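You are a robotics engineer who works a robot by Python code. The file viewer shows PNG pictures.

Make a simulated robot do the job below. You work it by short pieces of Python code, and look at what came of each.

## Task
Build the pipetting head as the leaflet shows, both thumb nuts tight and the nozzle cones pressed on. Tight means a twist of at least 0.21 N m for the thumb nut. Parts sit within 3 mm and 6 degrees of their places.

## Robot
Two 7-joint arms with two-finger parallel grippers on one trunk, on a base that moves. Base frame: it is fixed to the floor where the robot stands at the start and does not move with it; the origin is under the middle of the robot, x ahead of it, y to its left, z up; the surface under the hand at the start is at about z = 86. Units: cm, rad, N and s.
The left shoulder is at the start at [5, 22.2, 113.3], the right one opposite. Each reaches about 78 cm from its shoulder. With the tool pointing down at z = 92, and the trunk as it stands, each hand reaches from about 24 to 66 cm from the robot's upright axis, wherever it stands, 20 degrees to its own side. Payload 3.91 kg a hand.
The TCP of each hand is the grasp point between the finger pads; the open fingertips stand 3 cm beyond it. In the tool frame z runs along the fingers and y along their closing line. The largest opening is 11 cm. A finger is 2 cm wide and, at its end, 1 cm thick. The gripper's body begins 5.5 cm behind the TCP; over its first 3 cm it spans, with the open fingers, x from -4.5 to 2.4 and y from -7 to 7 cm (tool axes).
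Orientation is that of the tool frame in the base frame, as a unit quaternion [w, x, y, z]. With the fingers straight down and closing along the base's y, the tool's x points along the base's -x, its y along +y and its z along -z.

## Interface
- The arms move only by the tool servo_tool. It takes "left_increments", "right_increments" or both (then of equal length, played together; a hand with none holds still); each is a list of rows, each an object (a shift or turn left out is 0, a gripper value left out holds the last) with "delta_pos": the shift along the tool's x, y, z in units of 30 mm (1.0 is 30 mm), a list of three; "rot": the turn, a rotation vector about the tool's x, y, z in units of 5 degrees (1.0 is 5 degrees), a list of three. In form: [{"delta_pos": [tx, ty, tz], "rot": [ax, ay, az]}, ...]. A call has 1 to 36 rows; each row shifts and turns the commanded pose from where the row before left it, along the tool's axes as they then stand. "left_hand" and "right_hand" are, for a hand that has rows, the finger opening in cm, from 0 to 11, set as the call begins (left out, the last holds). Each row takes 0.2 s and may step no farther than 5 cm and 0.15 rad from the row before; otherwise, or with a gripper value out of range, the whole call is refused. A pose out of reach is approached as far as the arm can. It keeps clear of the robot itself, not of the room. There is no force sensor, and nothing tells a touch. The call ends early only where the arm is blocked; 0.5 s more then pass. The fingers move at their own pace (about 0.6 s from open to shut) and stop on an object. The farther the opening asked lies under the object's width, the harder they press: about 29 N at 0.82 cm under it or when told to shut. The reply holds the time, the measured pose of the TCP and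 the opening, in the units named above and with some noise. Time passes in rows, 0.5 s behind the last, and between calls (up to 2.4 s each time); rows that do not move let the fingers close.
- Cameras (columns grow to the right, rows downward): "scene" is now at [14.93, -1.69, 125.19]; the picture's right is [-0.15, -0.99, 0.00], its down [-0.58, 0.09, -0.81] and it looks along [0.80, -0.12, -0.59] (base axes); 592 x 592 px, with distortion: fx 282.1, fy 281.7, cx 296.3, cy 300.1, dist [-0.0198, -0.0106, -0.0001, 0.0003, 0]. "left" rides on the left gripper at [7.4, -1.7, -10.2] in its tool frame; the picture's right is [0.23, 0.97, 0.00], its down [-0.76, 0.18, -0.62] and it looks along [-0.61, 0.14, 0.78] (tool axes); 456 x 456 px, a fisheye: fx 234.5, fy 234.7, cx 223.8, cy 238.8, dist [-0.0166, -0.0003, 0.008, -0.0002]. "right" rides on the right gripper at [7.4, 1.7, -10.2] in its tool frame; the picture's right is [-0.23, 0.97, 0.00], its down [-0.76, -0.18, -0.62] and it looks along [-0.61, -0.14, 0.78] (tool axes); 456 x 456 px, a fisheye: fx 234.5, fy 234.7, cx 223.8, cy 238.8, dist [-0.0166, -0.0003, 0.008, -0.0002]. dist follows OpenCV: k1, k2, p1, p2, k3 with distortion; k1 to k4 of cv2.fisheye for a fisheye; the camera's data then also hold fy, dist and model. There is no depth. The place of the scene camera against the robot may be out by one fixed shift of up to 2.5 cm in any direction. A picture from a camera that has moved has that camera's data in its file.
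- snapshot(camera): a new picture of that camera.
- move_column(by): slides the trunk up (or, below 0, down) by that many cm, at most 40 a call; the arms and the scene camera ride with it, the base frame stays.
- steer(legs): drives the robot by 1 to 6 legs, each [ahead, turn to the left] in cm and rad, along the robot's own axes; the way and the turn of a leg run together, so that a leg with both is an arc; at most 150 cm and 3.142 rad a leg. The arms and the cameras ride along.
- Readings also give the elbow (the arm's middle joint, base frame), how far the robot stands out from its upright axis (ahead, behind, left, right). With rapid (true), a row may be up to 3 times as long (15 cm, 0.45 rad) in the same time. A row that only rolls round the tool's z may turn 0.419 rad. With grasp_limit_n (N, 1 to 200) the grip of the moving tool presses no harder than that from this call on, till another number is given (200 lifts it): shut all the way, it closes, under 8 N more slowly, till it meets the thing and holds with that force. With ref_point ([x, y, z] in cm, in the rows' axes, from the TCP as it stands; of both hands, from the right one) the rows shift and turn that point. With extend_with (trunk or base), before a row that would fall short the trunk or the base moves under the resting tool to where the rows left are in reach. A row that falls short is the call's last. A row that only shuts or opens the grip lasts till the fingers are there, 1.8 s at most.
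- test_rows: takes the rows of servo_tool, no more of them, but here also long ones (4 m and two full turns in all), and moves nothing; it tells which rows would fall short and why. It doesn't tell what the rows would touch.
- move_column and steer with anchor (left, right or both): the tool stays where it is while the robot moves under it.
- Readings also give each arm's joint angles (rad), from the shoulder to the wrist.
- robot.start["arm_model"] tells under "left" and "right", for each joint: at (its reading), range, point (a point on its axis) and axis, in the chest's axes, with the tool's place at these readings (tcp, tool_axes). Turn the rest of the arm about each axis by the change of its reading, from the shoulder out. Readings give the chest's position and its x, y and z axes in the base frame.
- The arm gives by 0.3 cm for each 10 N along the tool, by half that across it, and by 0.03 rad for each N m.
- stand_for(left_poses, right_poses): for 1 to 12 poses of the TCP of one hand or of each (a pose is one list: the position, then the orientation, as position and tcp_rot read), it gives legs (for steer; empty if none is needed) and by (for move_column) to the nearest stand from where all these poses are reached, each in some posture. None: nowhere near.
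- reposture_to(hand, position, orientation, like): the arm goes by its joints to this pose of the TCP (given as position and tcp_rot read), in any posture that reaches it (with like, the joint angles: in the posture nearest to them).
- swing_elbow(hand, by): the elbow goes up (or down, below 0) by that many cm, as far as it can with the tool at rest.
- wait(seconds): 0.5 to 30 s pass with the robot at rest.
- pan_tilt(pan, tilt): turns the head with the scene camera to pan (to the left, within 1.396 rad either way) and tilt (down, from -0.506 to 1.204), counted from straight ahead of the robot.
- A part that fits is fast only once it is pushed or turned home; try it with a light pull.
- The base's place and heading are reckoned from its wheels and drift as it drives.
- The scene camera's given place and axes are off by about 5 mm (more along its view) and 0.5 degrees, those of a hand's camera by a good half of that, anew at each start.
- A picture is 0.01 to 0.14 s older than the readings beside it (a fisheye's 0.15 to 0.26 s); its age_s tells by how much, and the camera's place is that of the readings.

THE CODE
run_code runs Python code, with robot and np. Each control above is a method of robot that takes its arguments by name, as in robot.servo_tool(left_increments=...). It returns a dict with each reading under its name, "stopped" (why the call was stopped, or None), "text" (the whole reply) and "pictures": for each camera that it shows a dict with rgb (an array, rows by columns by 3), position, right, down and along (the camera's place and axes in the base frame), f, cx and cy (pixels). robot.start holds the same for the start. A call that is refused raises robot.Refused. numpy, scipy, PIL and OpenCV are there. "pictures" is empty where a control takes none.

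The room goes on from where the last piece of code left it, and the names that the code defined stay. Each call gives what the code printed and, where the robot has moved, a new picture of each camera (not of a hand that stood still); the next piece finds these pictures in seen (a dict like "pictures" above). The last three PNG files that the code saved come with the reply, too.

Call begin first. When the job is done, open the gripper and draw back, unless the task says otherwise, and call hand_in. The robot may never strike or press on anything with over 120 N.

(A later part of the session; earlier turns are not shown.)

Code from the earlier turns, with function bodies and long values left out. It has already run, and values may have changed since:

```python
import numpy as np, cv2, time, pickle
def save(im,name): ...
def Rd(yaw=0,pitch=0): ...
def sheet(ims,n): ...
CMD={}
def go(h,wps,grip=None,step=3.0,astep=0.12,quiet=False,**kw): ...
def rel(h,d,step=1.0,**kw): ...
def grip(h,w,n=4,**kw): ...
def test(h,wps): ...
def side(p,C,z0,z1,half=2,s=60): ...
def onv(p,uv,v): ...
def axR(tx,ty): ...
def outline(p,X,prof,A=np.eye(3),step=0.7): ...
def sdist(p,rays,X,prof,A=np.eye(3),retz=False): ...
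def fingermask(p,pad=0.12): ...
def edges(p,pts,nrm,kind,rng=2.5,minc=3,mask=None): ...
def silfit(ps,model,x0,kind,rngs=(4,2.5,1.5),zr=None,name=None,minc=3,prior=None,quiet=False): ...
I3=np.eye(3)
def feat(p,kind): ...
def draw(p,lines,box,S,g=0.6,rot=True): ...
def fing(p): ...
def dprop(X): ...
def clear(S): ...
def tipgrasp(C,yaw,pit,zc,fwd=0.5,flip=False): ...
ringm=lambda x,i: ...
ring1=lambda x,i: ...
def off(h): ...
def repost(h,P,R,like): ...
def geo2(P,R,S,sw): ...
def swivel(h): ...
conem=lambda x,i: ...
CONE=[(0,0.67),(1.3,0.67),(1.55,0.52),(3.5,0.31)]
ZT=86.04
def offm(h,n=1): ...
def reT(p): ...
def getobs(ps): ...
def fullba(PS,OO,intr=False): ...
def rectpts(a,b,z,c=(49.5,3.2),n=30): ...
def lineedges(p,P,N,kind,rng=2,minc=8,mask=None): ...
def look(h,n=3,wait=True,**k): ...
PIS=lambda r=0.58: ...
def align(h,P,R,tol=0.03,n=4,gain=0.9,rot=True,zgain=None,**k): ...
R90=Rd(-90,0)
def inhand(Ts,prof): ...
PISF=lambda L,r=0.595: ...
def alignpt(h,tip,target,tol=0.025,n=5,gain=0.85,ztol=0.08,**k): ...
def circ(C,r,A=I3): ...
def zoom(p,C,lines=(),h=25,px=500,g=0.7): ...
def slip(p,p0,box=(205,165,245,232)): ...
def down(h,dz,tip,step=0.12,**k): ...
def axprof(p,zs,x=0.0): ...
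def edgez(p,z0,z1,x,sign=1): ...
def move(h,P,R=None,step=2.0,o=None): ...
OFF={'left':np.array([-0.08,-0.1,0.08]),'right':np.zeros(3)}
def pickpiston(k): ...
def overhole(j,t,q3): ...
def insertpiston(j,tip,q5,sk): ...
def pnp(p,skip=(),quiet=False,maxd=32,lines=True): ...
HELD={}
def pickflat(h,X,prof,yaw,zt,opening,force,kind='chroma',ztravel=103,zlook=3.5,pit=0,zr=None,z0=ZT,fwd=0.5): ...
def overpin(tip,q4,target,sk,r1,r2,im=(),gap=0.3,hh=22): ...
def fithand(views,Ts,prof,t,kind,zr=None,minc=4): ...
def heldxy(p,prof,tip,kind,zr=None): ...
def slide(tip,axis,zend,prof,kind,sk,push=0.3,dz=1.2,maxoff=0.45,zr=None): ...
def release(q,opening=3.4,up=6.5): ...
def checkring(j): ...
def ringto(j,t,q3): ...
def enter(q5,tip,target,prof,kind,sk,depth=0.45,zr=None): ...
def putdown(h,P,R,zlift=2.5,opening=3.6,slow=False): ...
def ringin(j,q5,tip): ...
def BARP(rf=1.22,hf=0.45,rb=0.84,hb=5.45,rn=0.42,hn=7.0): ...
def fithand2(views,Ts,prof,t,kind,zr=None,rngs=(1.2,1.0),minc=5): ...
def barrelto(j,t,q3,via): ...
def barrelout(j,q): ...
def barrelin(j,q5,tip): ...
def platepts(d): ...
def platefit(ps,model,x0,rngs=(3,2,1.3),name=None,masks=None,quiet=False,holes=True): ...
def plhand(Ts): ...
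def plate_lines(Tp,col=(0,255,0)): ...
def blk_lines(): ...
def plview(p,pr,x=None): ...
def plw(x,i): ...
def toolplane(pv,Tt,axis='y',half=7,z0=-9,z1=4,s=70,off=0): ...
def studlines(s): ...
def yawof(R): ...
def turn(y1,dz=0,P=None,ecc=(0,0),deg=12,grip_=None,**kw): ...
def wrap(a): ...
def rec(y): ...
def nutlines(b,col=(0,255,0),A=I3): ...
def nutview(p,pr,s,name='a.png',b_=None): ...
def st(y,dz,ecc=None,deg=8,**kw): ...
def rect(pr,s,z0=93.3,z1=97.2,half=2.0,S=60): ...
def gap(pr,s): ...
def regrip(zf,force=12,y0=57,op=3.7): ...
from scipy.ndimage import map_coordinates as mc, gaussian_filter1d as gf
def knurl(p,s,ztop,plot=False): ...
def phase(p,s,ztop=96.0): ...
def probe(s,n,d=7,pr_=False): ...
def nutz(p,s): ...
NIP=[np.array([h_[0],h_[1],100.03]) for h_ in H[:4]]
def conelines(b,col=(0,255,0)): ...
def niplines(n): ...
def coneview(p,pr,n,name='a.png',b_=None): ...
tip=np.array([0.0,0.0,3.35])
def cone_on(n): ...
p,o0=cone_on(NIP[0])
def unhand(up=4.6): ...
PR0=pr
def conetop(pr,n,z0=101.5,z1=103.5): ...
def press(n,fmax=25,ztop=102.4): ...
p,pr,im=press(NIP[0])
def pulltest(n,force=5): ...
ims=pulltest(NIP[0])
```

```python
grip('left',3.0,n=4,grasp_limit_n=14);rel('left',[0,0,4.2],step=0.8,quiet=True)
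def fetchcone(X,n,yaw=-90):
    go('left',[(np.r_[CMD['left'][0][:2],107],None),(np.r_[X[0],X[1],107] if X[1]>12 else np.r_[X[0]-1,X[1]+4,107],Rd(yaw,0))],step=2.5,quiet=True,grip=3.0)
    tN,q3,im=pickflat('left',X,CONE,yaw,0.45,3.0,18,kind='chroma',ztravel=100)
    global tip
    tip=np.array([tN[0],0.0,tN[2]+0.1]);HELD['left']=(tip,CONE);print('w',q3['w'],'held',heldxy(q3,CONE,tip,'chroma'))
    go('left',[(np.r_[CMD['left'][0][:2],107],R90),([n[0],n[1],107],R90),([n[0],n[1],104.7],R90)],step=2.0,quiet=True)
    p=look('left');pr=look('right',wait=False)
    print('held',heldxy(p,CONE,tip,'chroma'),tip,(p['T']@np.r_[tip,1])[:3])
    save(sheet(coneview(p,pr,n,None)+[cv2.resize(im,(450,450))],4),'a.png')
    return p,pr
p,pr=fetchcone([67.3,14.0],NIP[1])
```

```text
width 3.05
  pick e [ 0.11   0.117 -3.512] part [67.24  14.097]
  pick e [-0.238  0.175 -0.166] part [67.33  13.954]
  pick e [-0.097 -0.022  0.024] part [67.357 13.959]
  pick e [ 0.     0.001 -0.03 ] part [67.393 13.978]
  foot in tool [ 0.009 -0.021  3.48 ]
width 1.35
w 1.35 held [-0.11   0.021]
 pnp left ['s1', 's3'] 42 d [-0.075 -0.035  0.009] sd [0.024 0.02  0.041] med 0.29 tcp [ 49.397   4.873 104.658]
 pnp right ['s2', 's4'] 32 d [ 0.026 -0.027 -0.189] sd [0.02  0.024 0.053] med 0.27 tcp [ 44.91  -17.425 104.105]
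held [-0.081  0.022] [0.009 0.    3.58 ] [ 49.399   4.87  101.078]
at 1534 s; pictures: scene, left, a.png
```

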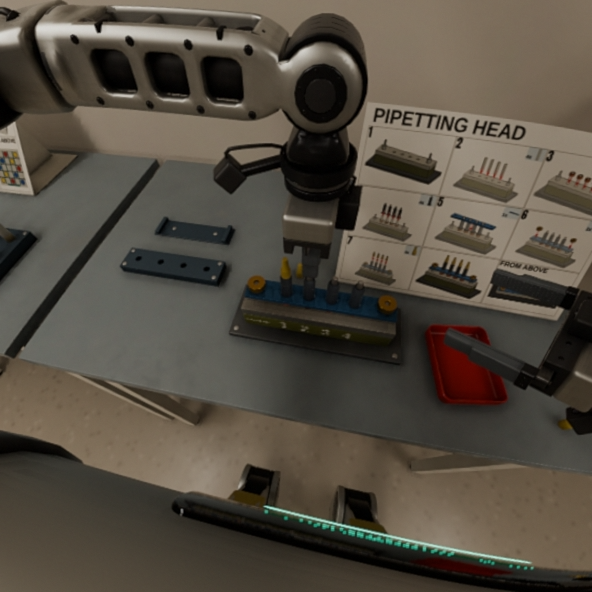

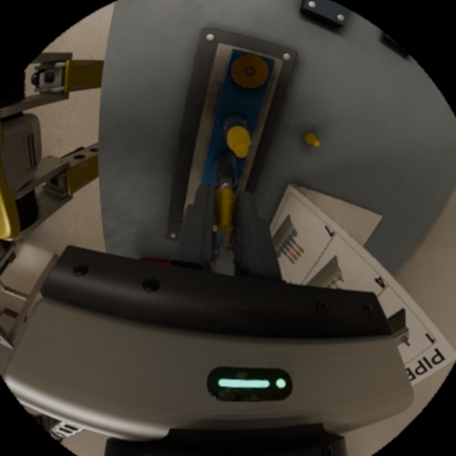

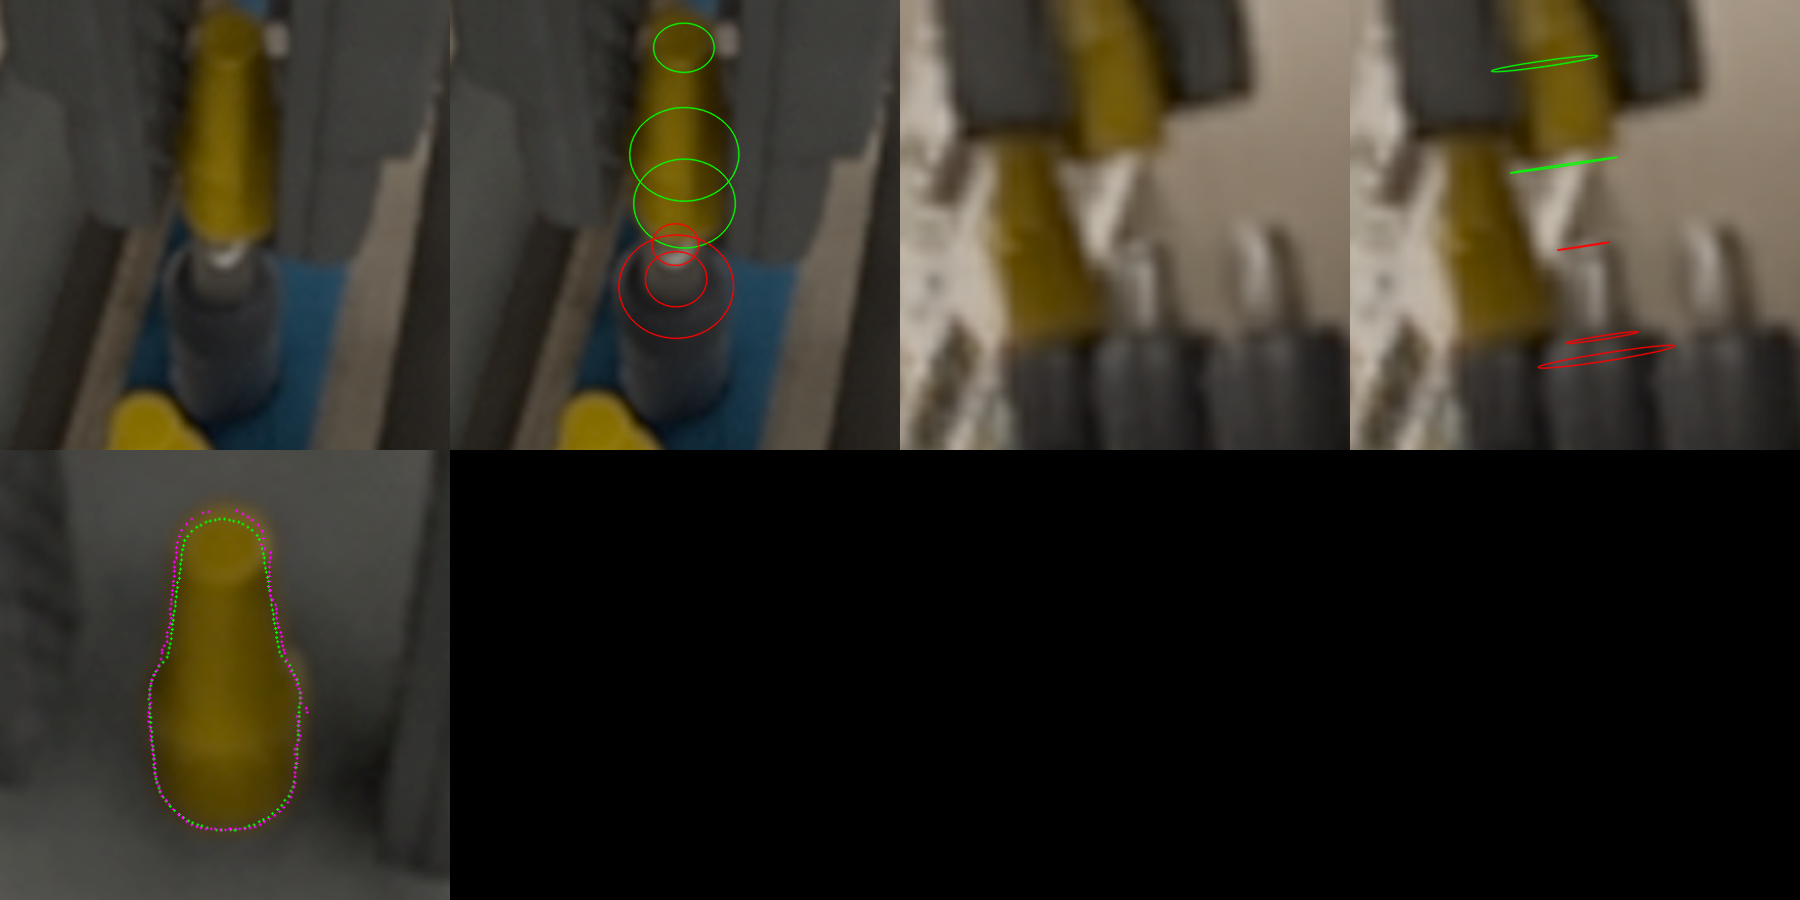

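```python
tip=np.array([-0.02,0.02,3.43]);HELD['left']=(tip,CONE)
p,o0=cone_on(NIP[1])
pr=look('right',quiet=True);_=coneview(p,pr,NIP[1])
```

```text
e [ 0.087  0.172 -0.874] tilt [ 0.04 -0.18] pnp d [-0.08 -0.04  0.03]
  e [ 0.028  0.087 -0.304] tilt [ 0.03 -0.19] pnp d [-0.11 -0.04 -0.01]
  e [-0.021 -0.035  0.012] tilt [ 0.02 -0.23] pnp d [-0.03  0.03  0.03]
free z offset -0.077 [ 0.079 -0.024]
  tip [49.447  5.02  99.765] tcp-cmd [-0.16  -0.134 -0.08 ] tilt [ 0.09 -0.23] w 1.35
  tip [49.463  5.027 99.588] tcp-cmd [-0.142 -0.129 -0.057] tilt [ 0.05 -0.2 ] w 1.35
     held [0.15  0.018]
  tip [49.46   4.963 99.459] tcp-cmd [-0.145 -0.19   0.014] tilt [ 0.05 -0.24] w 1.35
     held [0.154 0.013]
  tip [49.45   5.019 99.159] tcp-cmd [-0.156 -0.134 -0.086] tilt [ 0.06 -0.24] w 1.35
     held [0.114 0.034]
  tip [49.455  5.01  99.054] tcp-cmd [-0.148 -0.143  0.009] tilt [ 0.02 -0.23] w 1.35
     held [0.098 0.01 ]
  tip [49.512  5.009 98.957] tcp-cmd [-0.102 -0.144  0.111] tilt [ 0.19 -0.25] w 1.35
     held [0.103 0.033]
  tip [49.533  4.979 98.955] tcp-cmd [-0.077 -0.176  0.31 ] tilt [ 0.13 -0.22] w 1.35
     held [0.115 0.024]
contact
at 1546 s; pictures: scene, left, a.png
```

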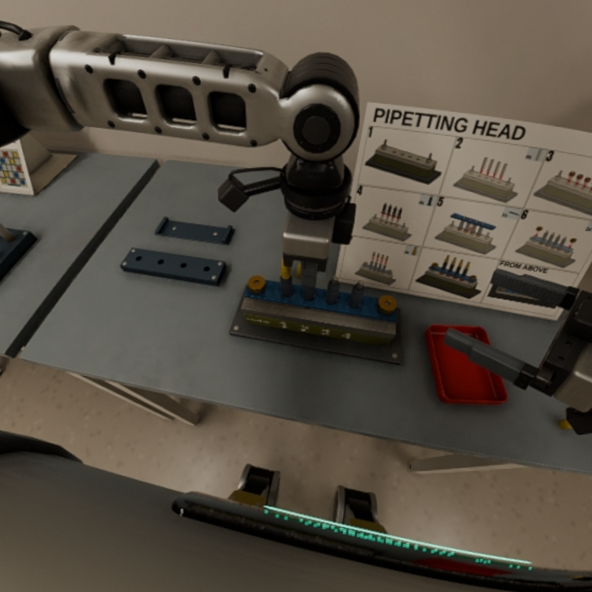

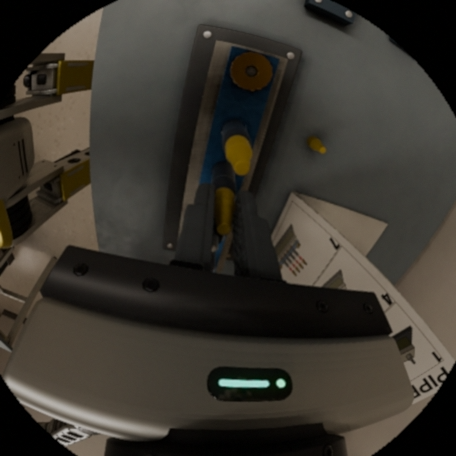

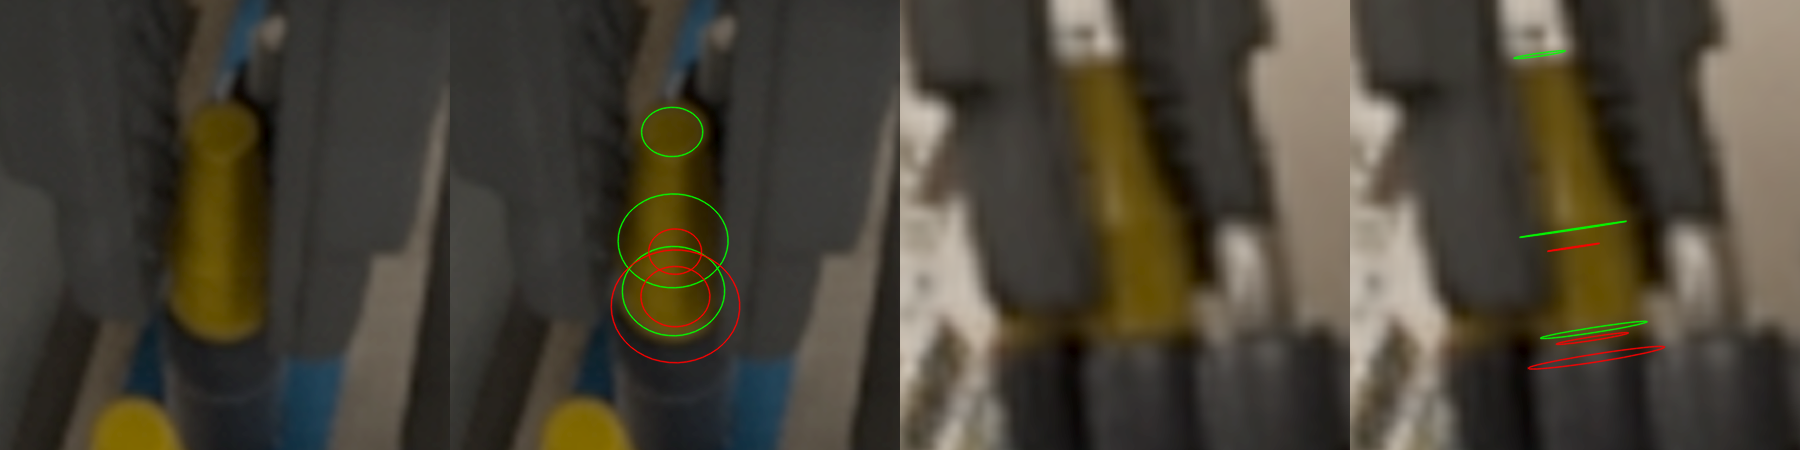

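```python
def finish(n):
    unhand();pr0=look('right',quiet=True);print('top before',conetop(pr0,n))
    p,pr,im=press(n,fmax=22)
    ims=pulltest(n)
    grip('left',3.0,n=4,grasp_limit_n=14);rel('left',[0,0,4.2],step=0.8,quiet=True)
    pr2=look('right',quiet=True);print('top at end',conetop(pr2,n))
    save(np.hstack([side(q,n,97.5,103.5,s=100) for q in (pr0,pr)]+[ims[-1],side(pr2,n,97.5,103.5,s=100)]),'a.png')
finish(NIP[1])
```

```text
width 2.84
top before 102.487
width 0.0
  e [-0.021 -0.142 -1.266] tilt [ 0.   -0.23] pnp d [-0.04  0.04 -0.02]
  e [-0.006  0.012 -0.257] tilt [ 0.   -0.19] pnp d [-0.01  0.04 -0.01]
  e [-0.003  0.002 -0.134] tilt [ 0.04 -0.26] pnp d [-0.09  0.04 -0.03]
  tip [ 49.453   4.978 102.735] tcp-cmd [-0.1   -0.109 -0.067] tilt [-0.01 -0.18] w 0.0
  tips [ 49.442   5.04  102.602] N 2.3 top 102.061 w 0.0 tilt [ 0.04 -0.22]
  tips [ 49.457   4.995 102.587] N 8.4 top 102.026 w 0.0 tilt [ 0.09 -0.24]
  tips [ 49.48    4.961 102.553] N 14.0 top 102.125 w 0.0 tilt [ 0.22 -0.31]
  tips [ 49.482   4.927 102.567] N 21.1 top 102.065 w 0.0 tilt [ 0.3  -0.33]
  after: top 102.493
width 2.79
  e [-0.042  0.002 -0.688] tilt [ 0.04 -0.17] pnp d [-0.06  0.01 -0.02]
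  e [ 0.06   0.022 -0.22 ] tilt [ 0.01 -0.18] pnp d [ 0.   -0.01  0.01]
  e [0.161 0.079 0.016] tilt [ 0.04 -0.2 ] pnp d [-0.04 -0.    0.02]
  e [-0.028  0.053 -0.036] tilt [ 0.06 -0.21] pnp d [-0.05  0.01 -0.01]
width 1.41
  cmd up 0.2 tcp up 0.097 w 1.41 top 102.465
  cmd up 0.4 tcp up 0.267 w 1.41 top 102.364
  cmd up 0.6 tcp up 0.497 w 1.41 top 102.383
width 3.01
top at end 102.489
at 1580 s; pictures: scene, left, a.png
```

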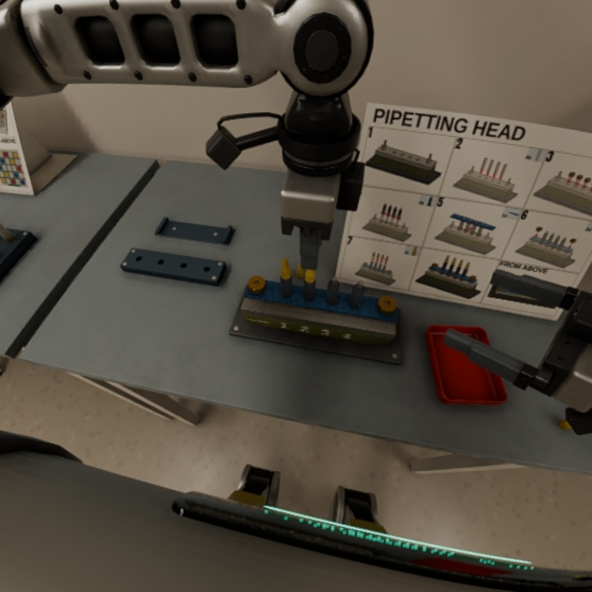

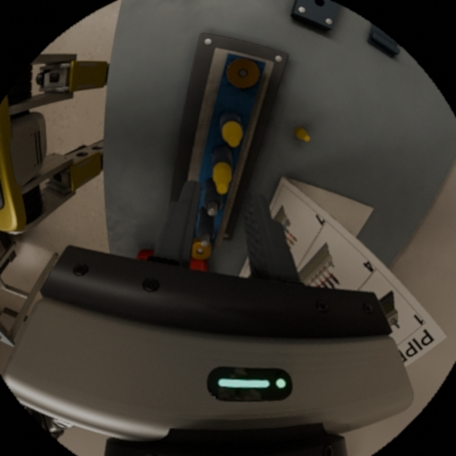

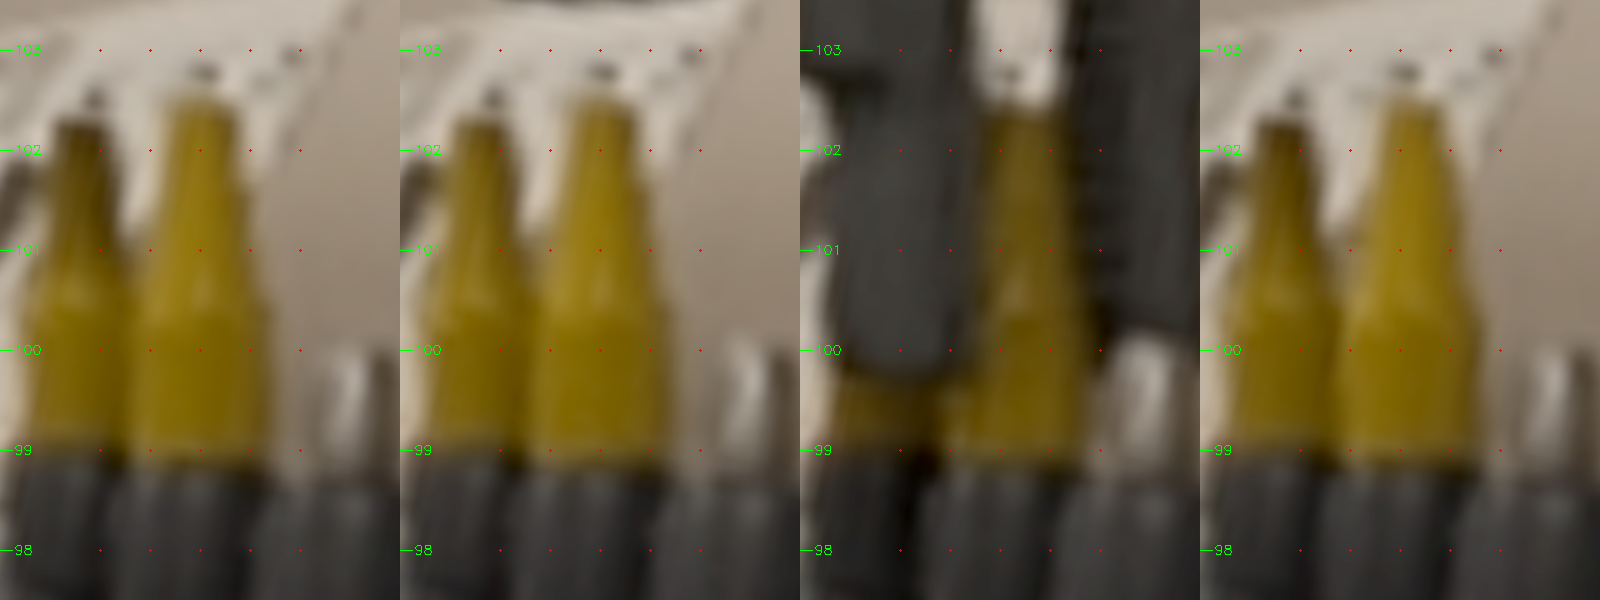

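```python
p,pr=fetchcone([59.7,8.25],NIP[2])
```

```text
pick e [ 0.146  0.28  -3.446] part [59.742  8.29 ]
  pick e [-0.162 -0.054 -0.162] part [59.751  8.347]
  pick e [-0.1    0.082  0.025] part [59.708  8.313]
  pick e [ 0.024 -0.032  0.046] part [59.695  8.27 ]
  foot in tool [-0.028  0.004  3.404]
width 1.31
w 1.31 held [-0.092  0.005]
 pnp left ['s1'] 45 d [-0.024 -0.055  0.037] sd [0.029 0.019 0.036] med 0.21 tcp [ 49.441   1.255 104.605]
 pnp right ['s4'] 37 d [-0.004 -0.051 -0.135] sd [0.021 0.027 0.054] med 0.50 tcp [ 44.85  -17.458 104.133]
held [-0.096  0.04 ] [-0.028  0.     3.504] [ 49.46    1.224 101.101]
at 1597 s; pictures: scene, left, a.png
```

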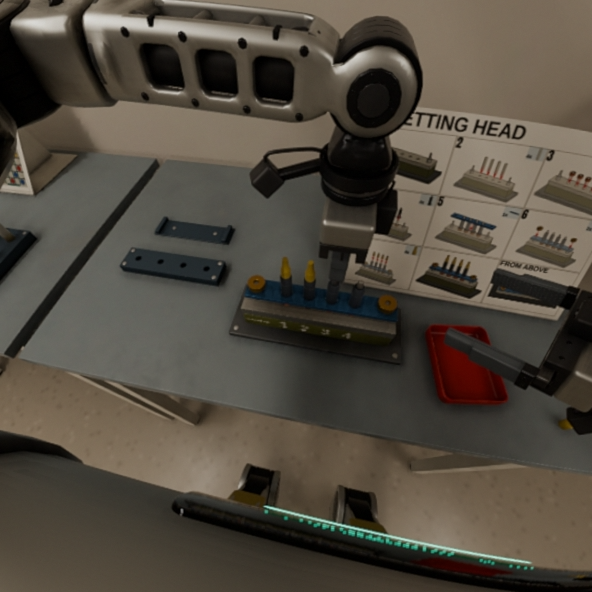

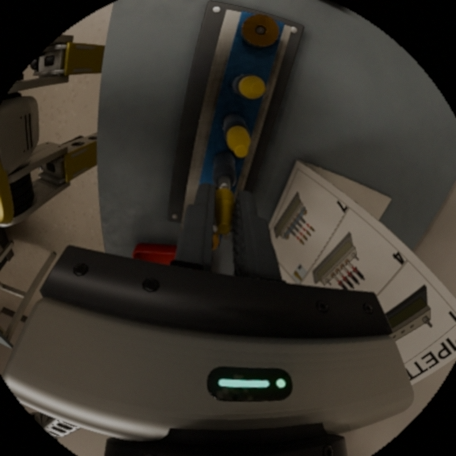

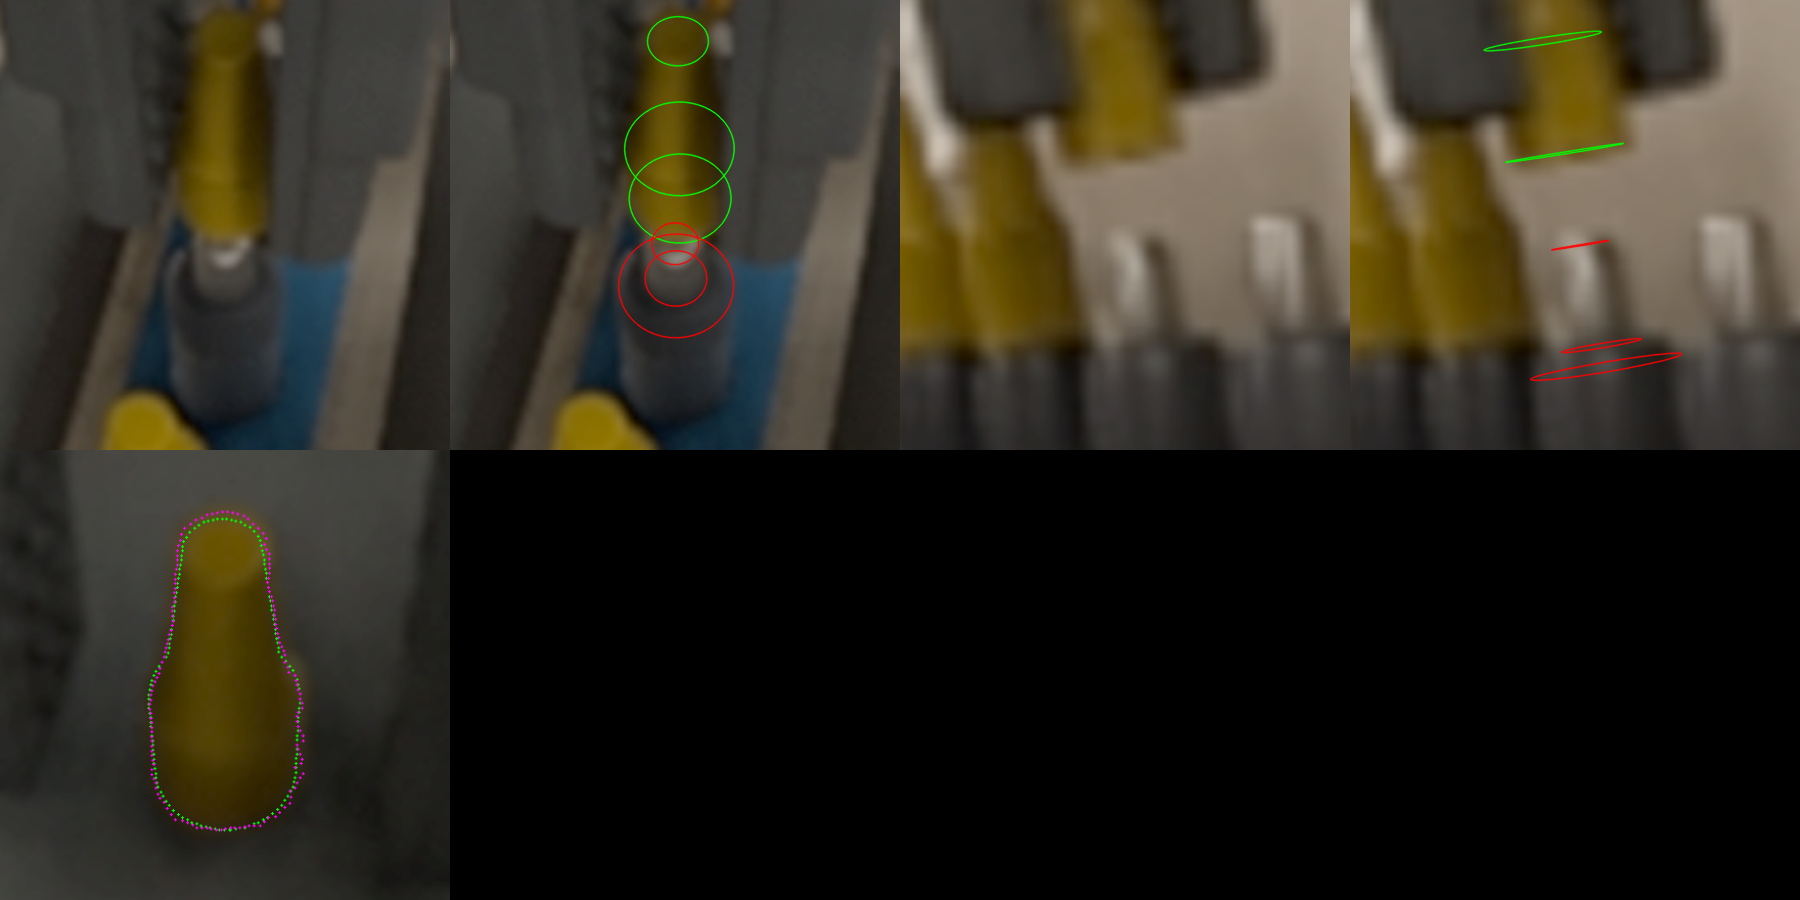

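```python
tip=np.array([-0.1,0.03,3.5]);HELD['left']=(tip,CONE)
p,o0=cone_on(NIP[2])
pr=look('right',quiet=True);_=coneview(p,pr,NIP[2])
```

```text
e [-0.003  0.235 -0.741] tilt [ 0.26 -0.08] pnp d [-0.02 -0.05  0.05]
  e [ 0.043  0.071 -0.273] tilt [ 0.32 -0.14] pnp d [-0.14 -0.01 -0.04]
  e [-0.051 -0.04  -0.093] tilt [ 0.27 -0.12] pnp d [-0.04 -0.02 -0.06]
  e [-0.046 -0.038 -0.095] tilt [ 0.33 -0.11] pnp d [-0.07 -0.01 -0.08]
  e [ 0.104  0.006 -0.122] tilt [ 0.26 -0.12] pnp d [-0.07 -0.05 -0.05]
  e [0.046 0.049 0.078] tilt [ 0.33 -0.09] pnp d [-0.07 -0.01 -0.02]
free z offset 0.028 [ 0.019 -0.011]
  tip [49.513  1.321 99.658] tcp-cmd [-0.068 -0.132 -0.017] tilt [ 0.31 -0.11] w 1.31
  tip [49.438  1.322 99.48 ] tcp-cmd [-0.145 -0.133  0.005] tilt [ 0.35 -0.07] w 1.31
     held [-0.191  0.046]
  tip [49.451  1.334 99.21 ] tcp-cmd [-0.131 -0.124 -0.064] tilt [ 0.32 -0.03] w 1.31
     held [0.05  0.024]
  tip [49.453  1.349 99.055] tcp-cmd [-0.127 -0.103 -0.019] tilt [ 0.29 -0.13] w 1.31
     held [0.014 0.02 ]
  tip [49.486  1.332 99.062] tcp-cmd [-0.1   -0.118  0.188] tilt [ 0.39 -0.16] w 1.3
     held [0.036 0.014]
  tip [49.465  1.317 99.045] tcp-cmd [-0.125 -0.125  0.37 ] tilt [ 0.46 -0.28] w 1.3
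     held [0.041 0.023]
contact
at 1611 s; pictures: scene, left, a.png
```

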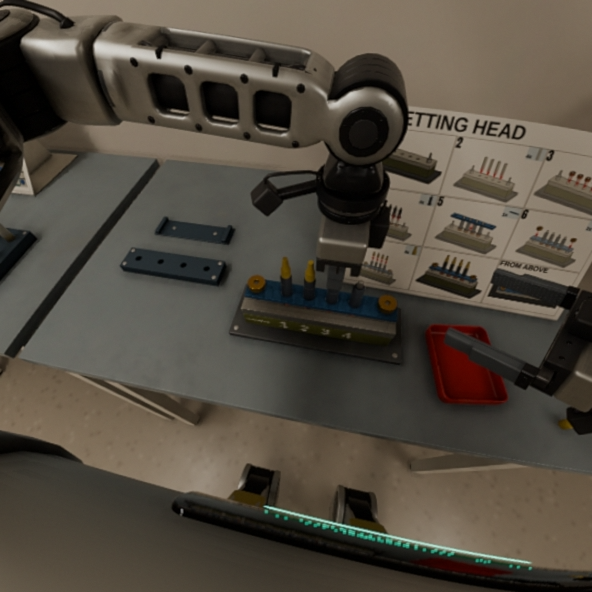

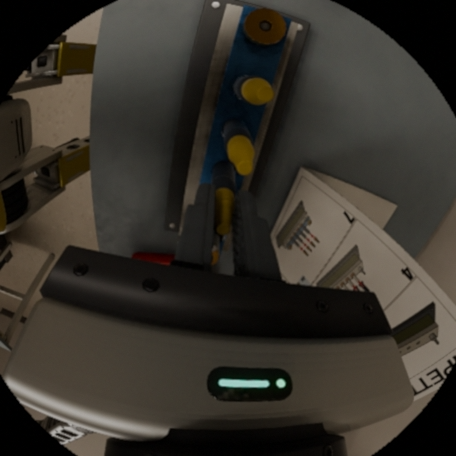

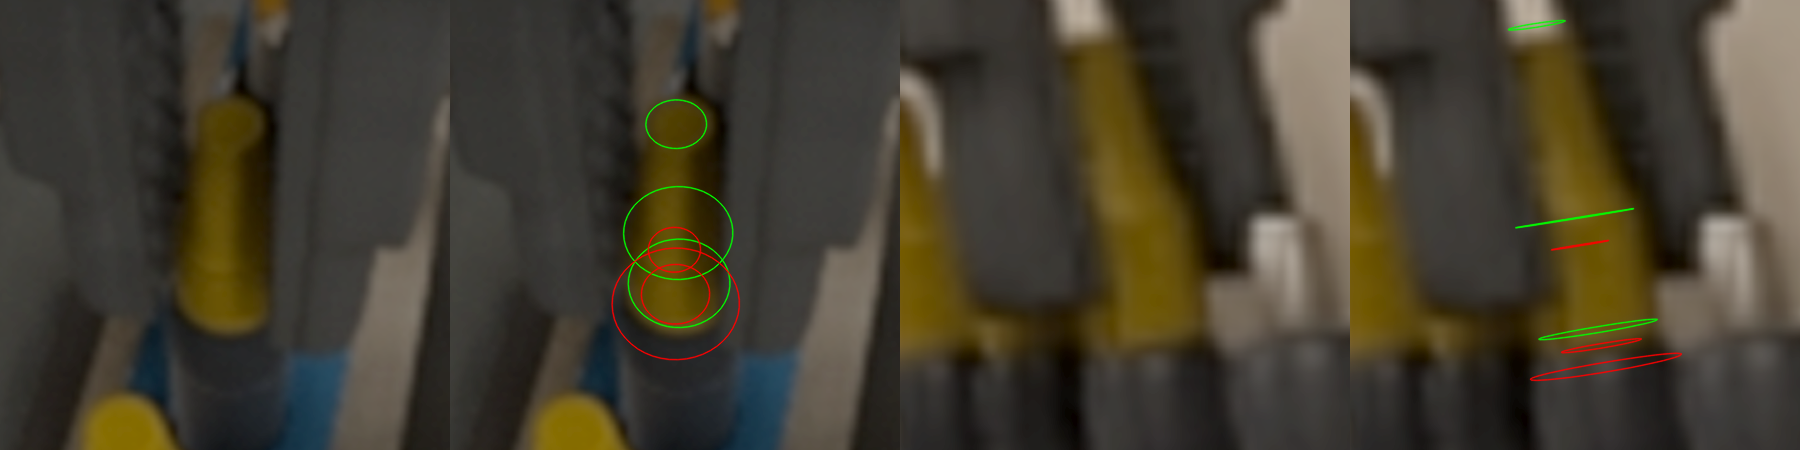

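```python
finish(NIP[2])
```

```text
width 2.81
top before 102.483
width 0.01
  e [ 0.082 -0.183 -1.286] tilt [ 0.31 -0.18] pnp d [-0.06  0.06 -0.01]
  e [ 0.109  0.135 -0.457] tilt [ 0.28 -0.18] pnp d [-0.1   0.05 -0.02]
  e [-0.059 -0.005 -0.101] tilt [ 0.3  -0.14] pnp d [-0.05  0.01 -0.01]
  tip [ 49.56    1.4   102.753] tcp-cmd [-0.111 -0.118  0.05 ] tilt [ 0.29 -0.16] w 0.01
  tips [ 49.562   1.399 102.582] N 1.0 top 102.127 w 0.01 tilt [ 0.29 -0.15]
  tips [ 49.577   1.354 102.561] N 6.9 top 102.123 w 0.01 tilt [ 0.3  -0.19]
  tips [ 49.578   1.327 102.545] N 13.1 top 102.127 w 0.01 tilt [ 0.36 -0.25]
  tips [ 49.583   1.278 102.551] N 20.0 top 102.138 w 0.01 tilt [ 0.43 -0.33]
  after: top 102.466
width 2.82
  e [-0.04  -0.073 -0.659] tilt [ 0.3 -0.1] pnp d [-0.08 -0.    0.02]
  e [-0.005  0.046 -0.19 ] tilt [ 0.31 -0.11] pnp d [-0.07 -0.05 -0.01]
  e [ 0.085 -0.087  0.014] tilt [ 0.29 -0.16] pnp d [-0.08  0.02  0.01]
  e [-0.05   0.016  0.01 ] tilt [ 0.33 -0.16] pnp d [-0.08  0.02  0.03]
width 1.35
  cmd up 0.2 tcp up 0.174 w 1.35 top 102.33
  cmd up 0.4 tcp up 0.388 w 1.35 top 102.349
  cmd up 0.6 tcp up 0.535 w 1.35 top 102.23
width 3.06
top at end 102.484
at 1645 s; pictures: scene, left, a.png
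```

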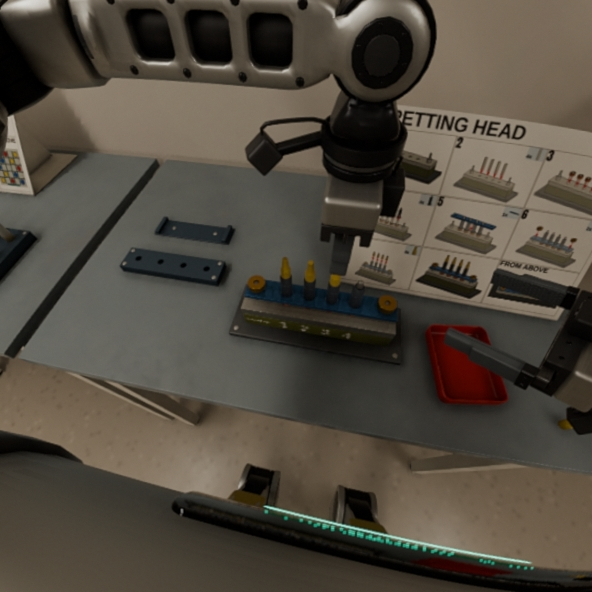

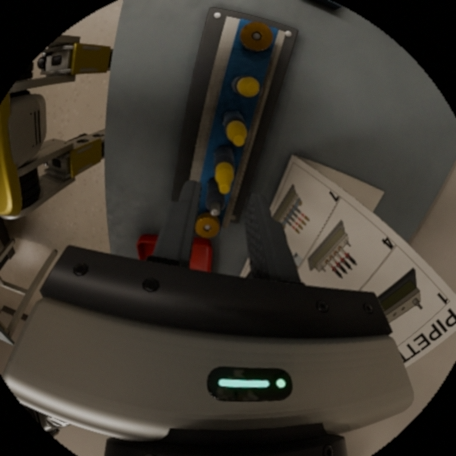

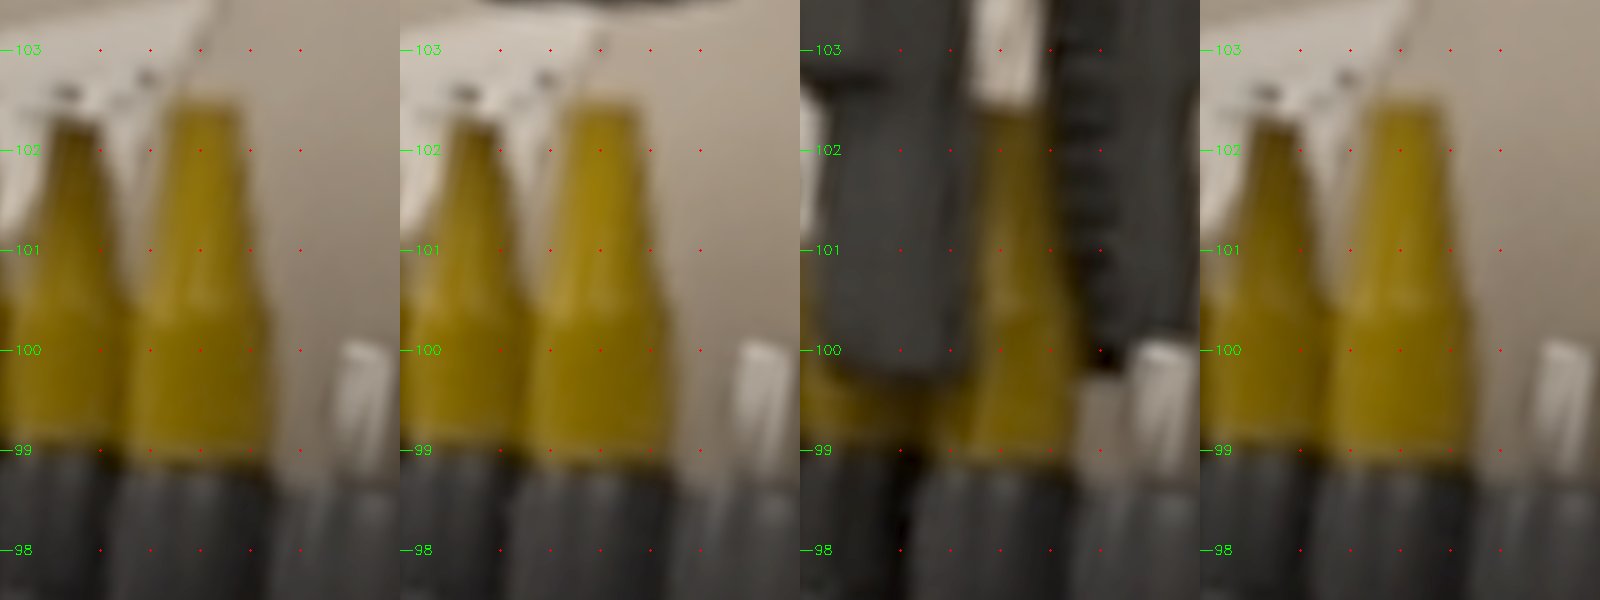

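```python
go('left',[(np.r_[CMD['left'][0][:2],109],None),([52,26,110],R90)],step=2.5,quiet=True)
RP=Rd(90,0)
W1=[([46.5,-18,105],Rd(66,50)),([46,-23,105],Rd(80,25)),([44,-30,104],RP),([38.5,-37,101],RP),([38.5,-37,89.5],RP)]
test('right',W1)
test('right',W1[:3]+[([49.5,-12,107],RP),([49.5,-2.2,107],RP),([49.5,-2.2,102],RP)])
print(OFF)
```

```text
every row is in reach
every row is in reach
{'left': array([-0.1,  0. ,  0. ]), 'right': array([0., 0., 0.])}
at 1648 s; pictures: scene, left
```

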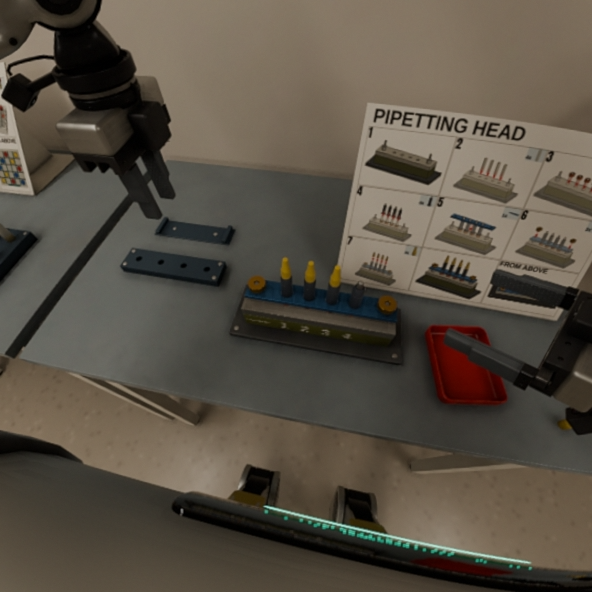

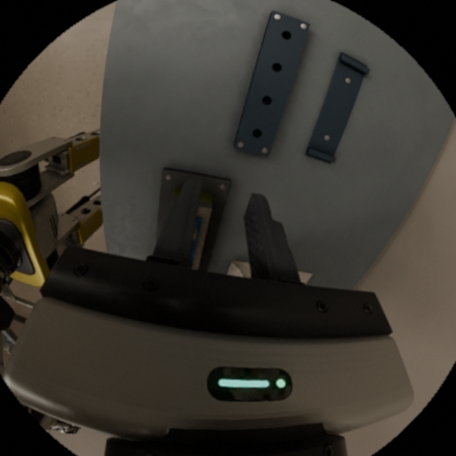

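```python
go('right',W1[:4],step=1.5,astep=0.08,grip=3.0,grasp_limit_n=18)
pr=look('right')
x,im=silfit([pr],lambda x,i:(np.r_[x[:2],ZT],CONE,I3),[38.5,-37],'chroma',minc=4,rngs=(9,5,3,1.5),name='ret')
print(x);save(np.hstack([cv2.resize(im[0],(600,600)),zoom(pr,[38.5,-37,87.5],h=50,px=600)]),'a.png')
```

```text
right [ 38.1  -36.92 100.89] ypr [89.8 -0.  -0.2] w 2.96 q [1.834, 1.761, -1.904, 2.403, 1.482, -1.555, -0.925] elb [ 14. -53. 121.] zc 122.18
  est-cmd [-0.373  0.108 -0.08 ] [ 0.035 -0.133 -0.078]
 pnp right [] 0 d [0. 0. 0.] sd [0.07 0.07 0.08]  tcp [ 38.13  -36.911 100.91 ]
fit [ 39.025 -36.861] n [71] med 0.022
[ 39.025 -36.861]
at 1654 s; pictures: scene, right, a.png
```

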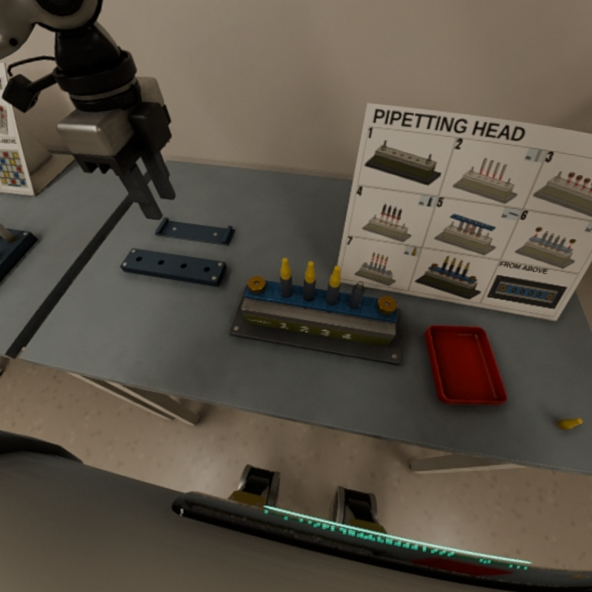

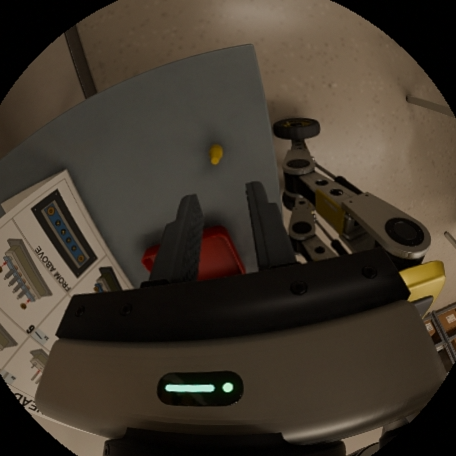

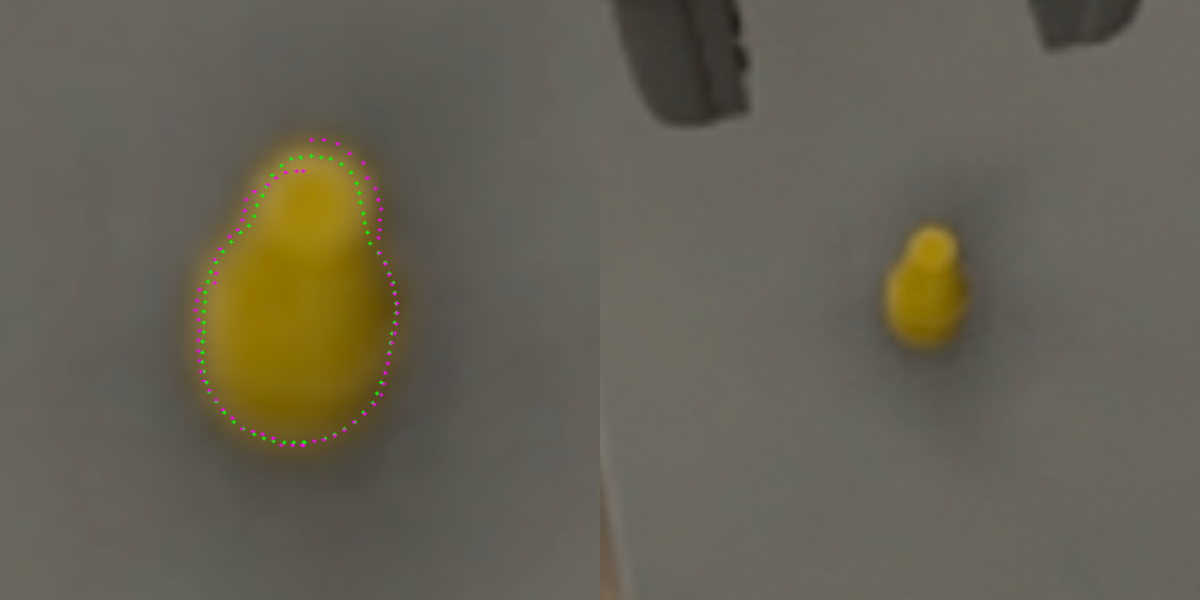

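```python
OFF['right']=np.array([-0.35,0.08,-0.05])
tN,q3,im=pickflat('right',x,CONE,90,0.52,3.0,18,kind='chroma',ztravel=100)
tip=np.array([tN[0],0.0,tN[2]]);HELD['right']=(tip,CONE);print('w',q3['w'],'held',heldxy(q3,CONE,tip,'chroma'))
save(np.hstack([cv2.resize(im,(600,600)),zoom(q3,(q3['T']@np.r_[tip-[0,0,1.5],1])[:3],conelines((q3['T']@np.r_[tip,1])[:3]),h=50,px=600)]),'a.png')
```

```text
pick e [-0.27   0.147 -3.451] part [ 39.049 -36.854]
  pick e [ 0.11  -0.266 -0.105] part [ 39.033 -36.972]
  pick e [-0.048  0.023 -0.13 ] part [ 38.971 -36.941]
  pick e [-0.039  0.048 -0.114] part [ 39.048 -36.884]
  foot in tool [-0.049  0.041  3.634]
width 1.29
w 1.29 held [-0.108  0.012]
at 1665 s; pictures: scene, right, a.png
```

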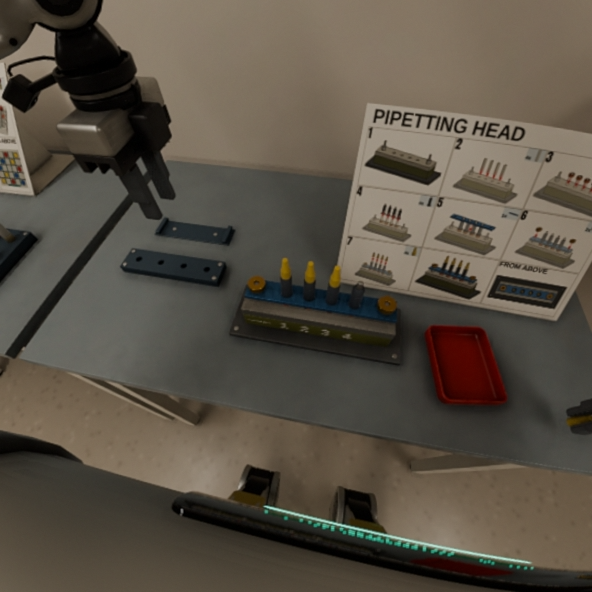

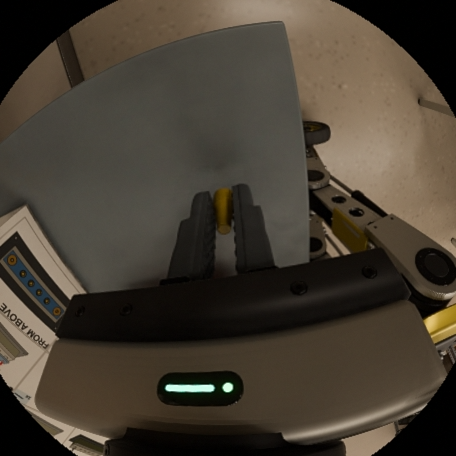

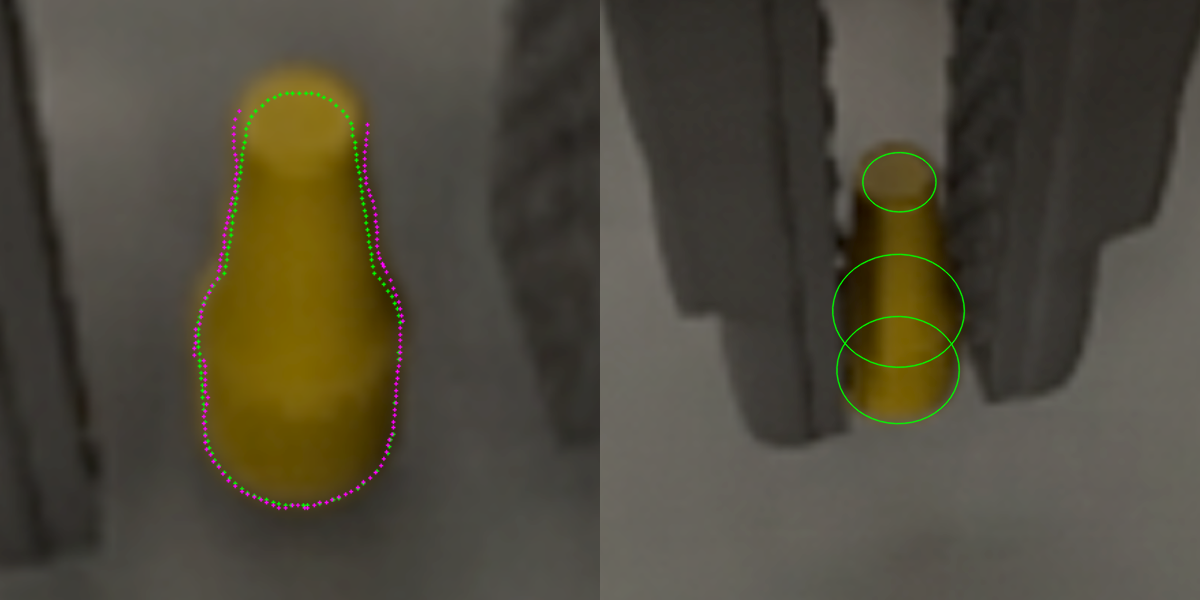

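```python
tip=np.array([-0.07,0.01,3.56]);HELD['right']=(tip,CONE)
go('right',[(np.r_[CMD['right'][0][:2],100],RP),([45,-27,105],RP),([49.8,-10,106],RP),([49.8,-2.4,106],RP),([49.8,-2.4,104.9],RP)],step=2.0)
pr=look('right');print((pr['T']@np.r_[tip,1])[:3],heldxy(pr,CONE,tip,'chroma'),np.degrees(pr['T'][:2,2]))
def cv_r(pr,n):
    L=conelines((pr['T']@np.r_[tip,1])[:3])+niplines(n)
    save(np.hstack([zoom(pr,n+[0,0,0.6],h=50,px=700),zoom(pr,n+[0,0,0.6],L,h=50,px=700)]),'a.png')
cv_r(pr,NIP[3])
```

```text
right [ 49.72  -2.52 105.09] ypr [90.1  0.1 -0.1] w 1.29 q [1.768, 0.325, -1.71, 1.859, 1.728, -1.447, -0.063] elb [ 46. -31. 128.] zc 122.07
  est-cmd [-0.096 -0.055  0.221] [-0.042 -0.098 -0.078]
 pnp right ['s2', 's4'] 40 d [-0.031 -0.052  0.02 ] sd [0.022 0.02  0.043] med 0.28 tcp [ 49.637  -2.536 105.132]
[ 49.63   -2.469 101.572] [-0.057  0.026] [ 0.04  -0.047]
at 1671 s; pictures: scene, right, a.png
```

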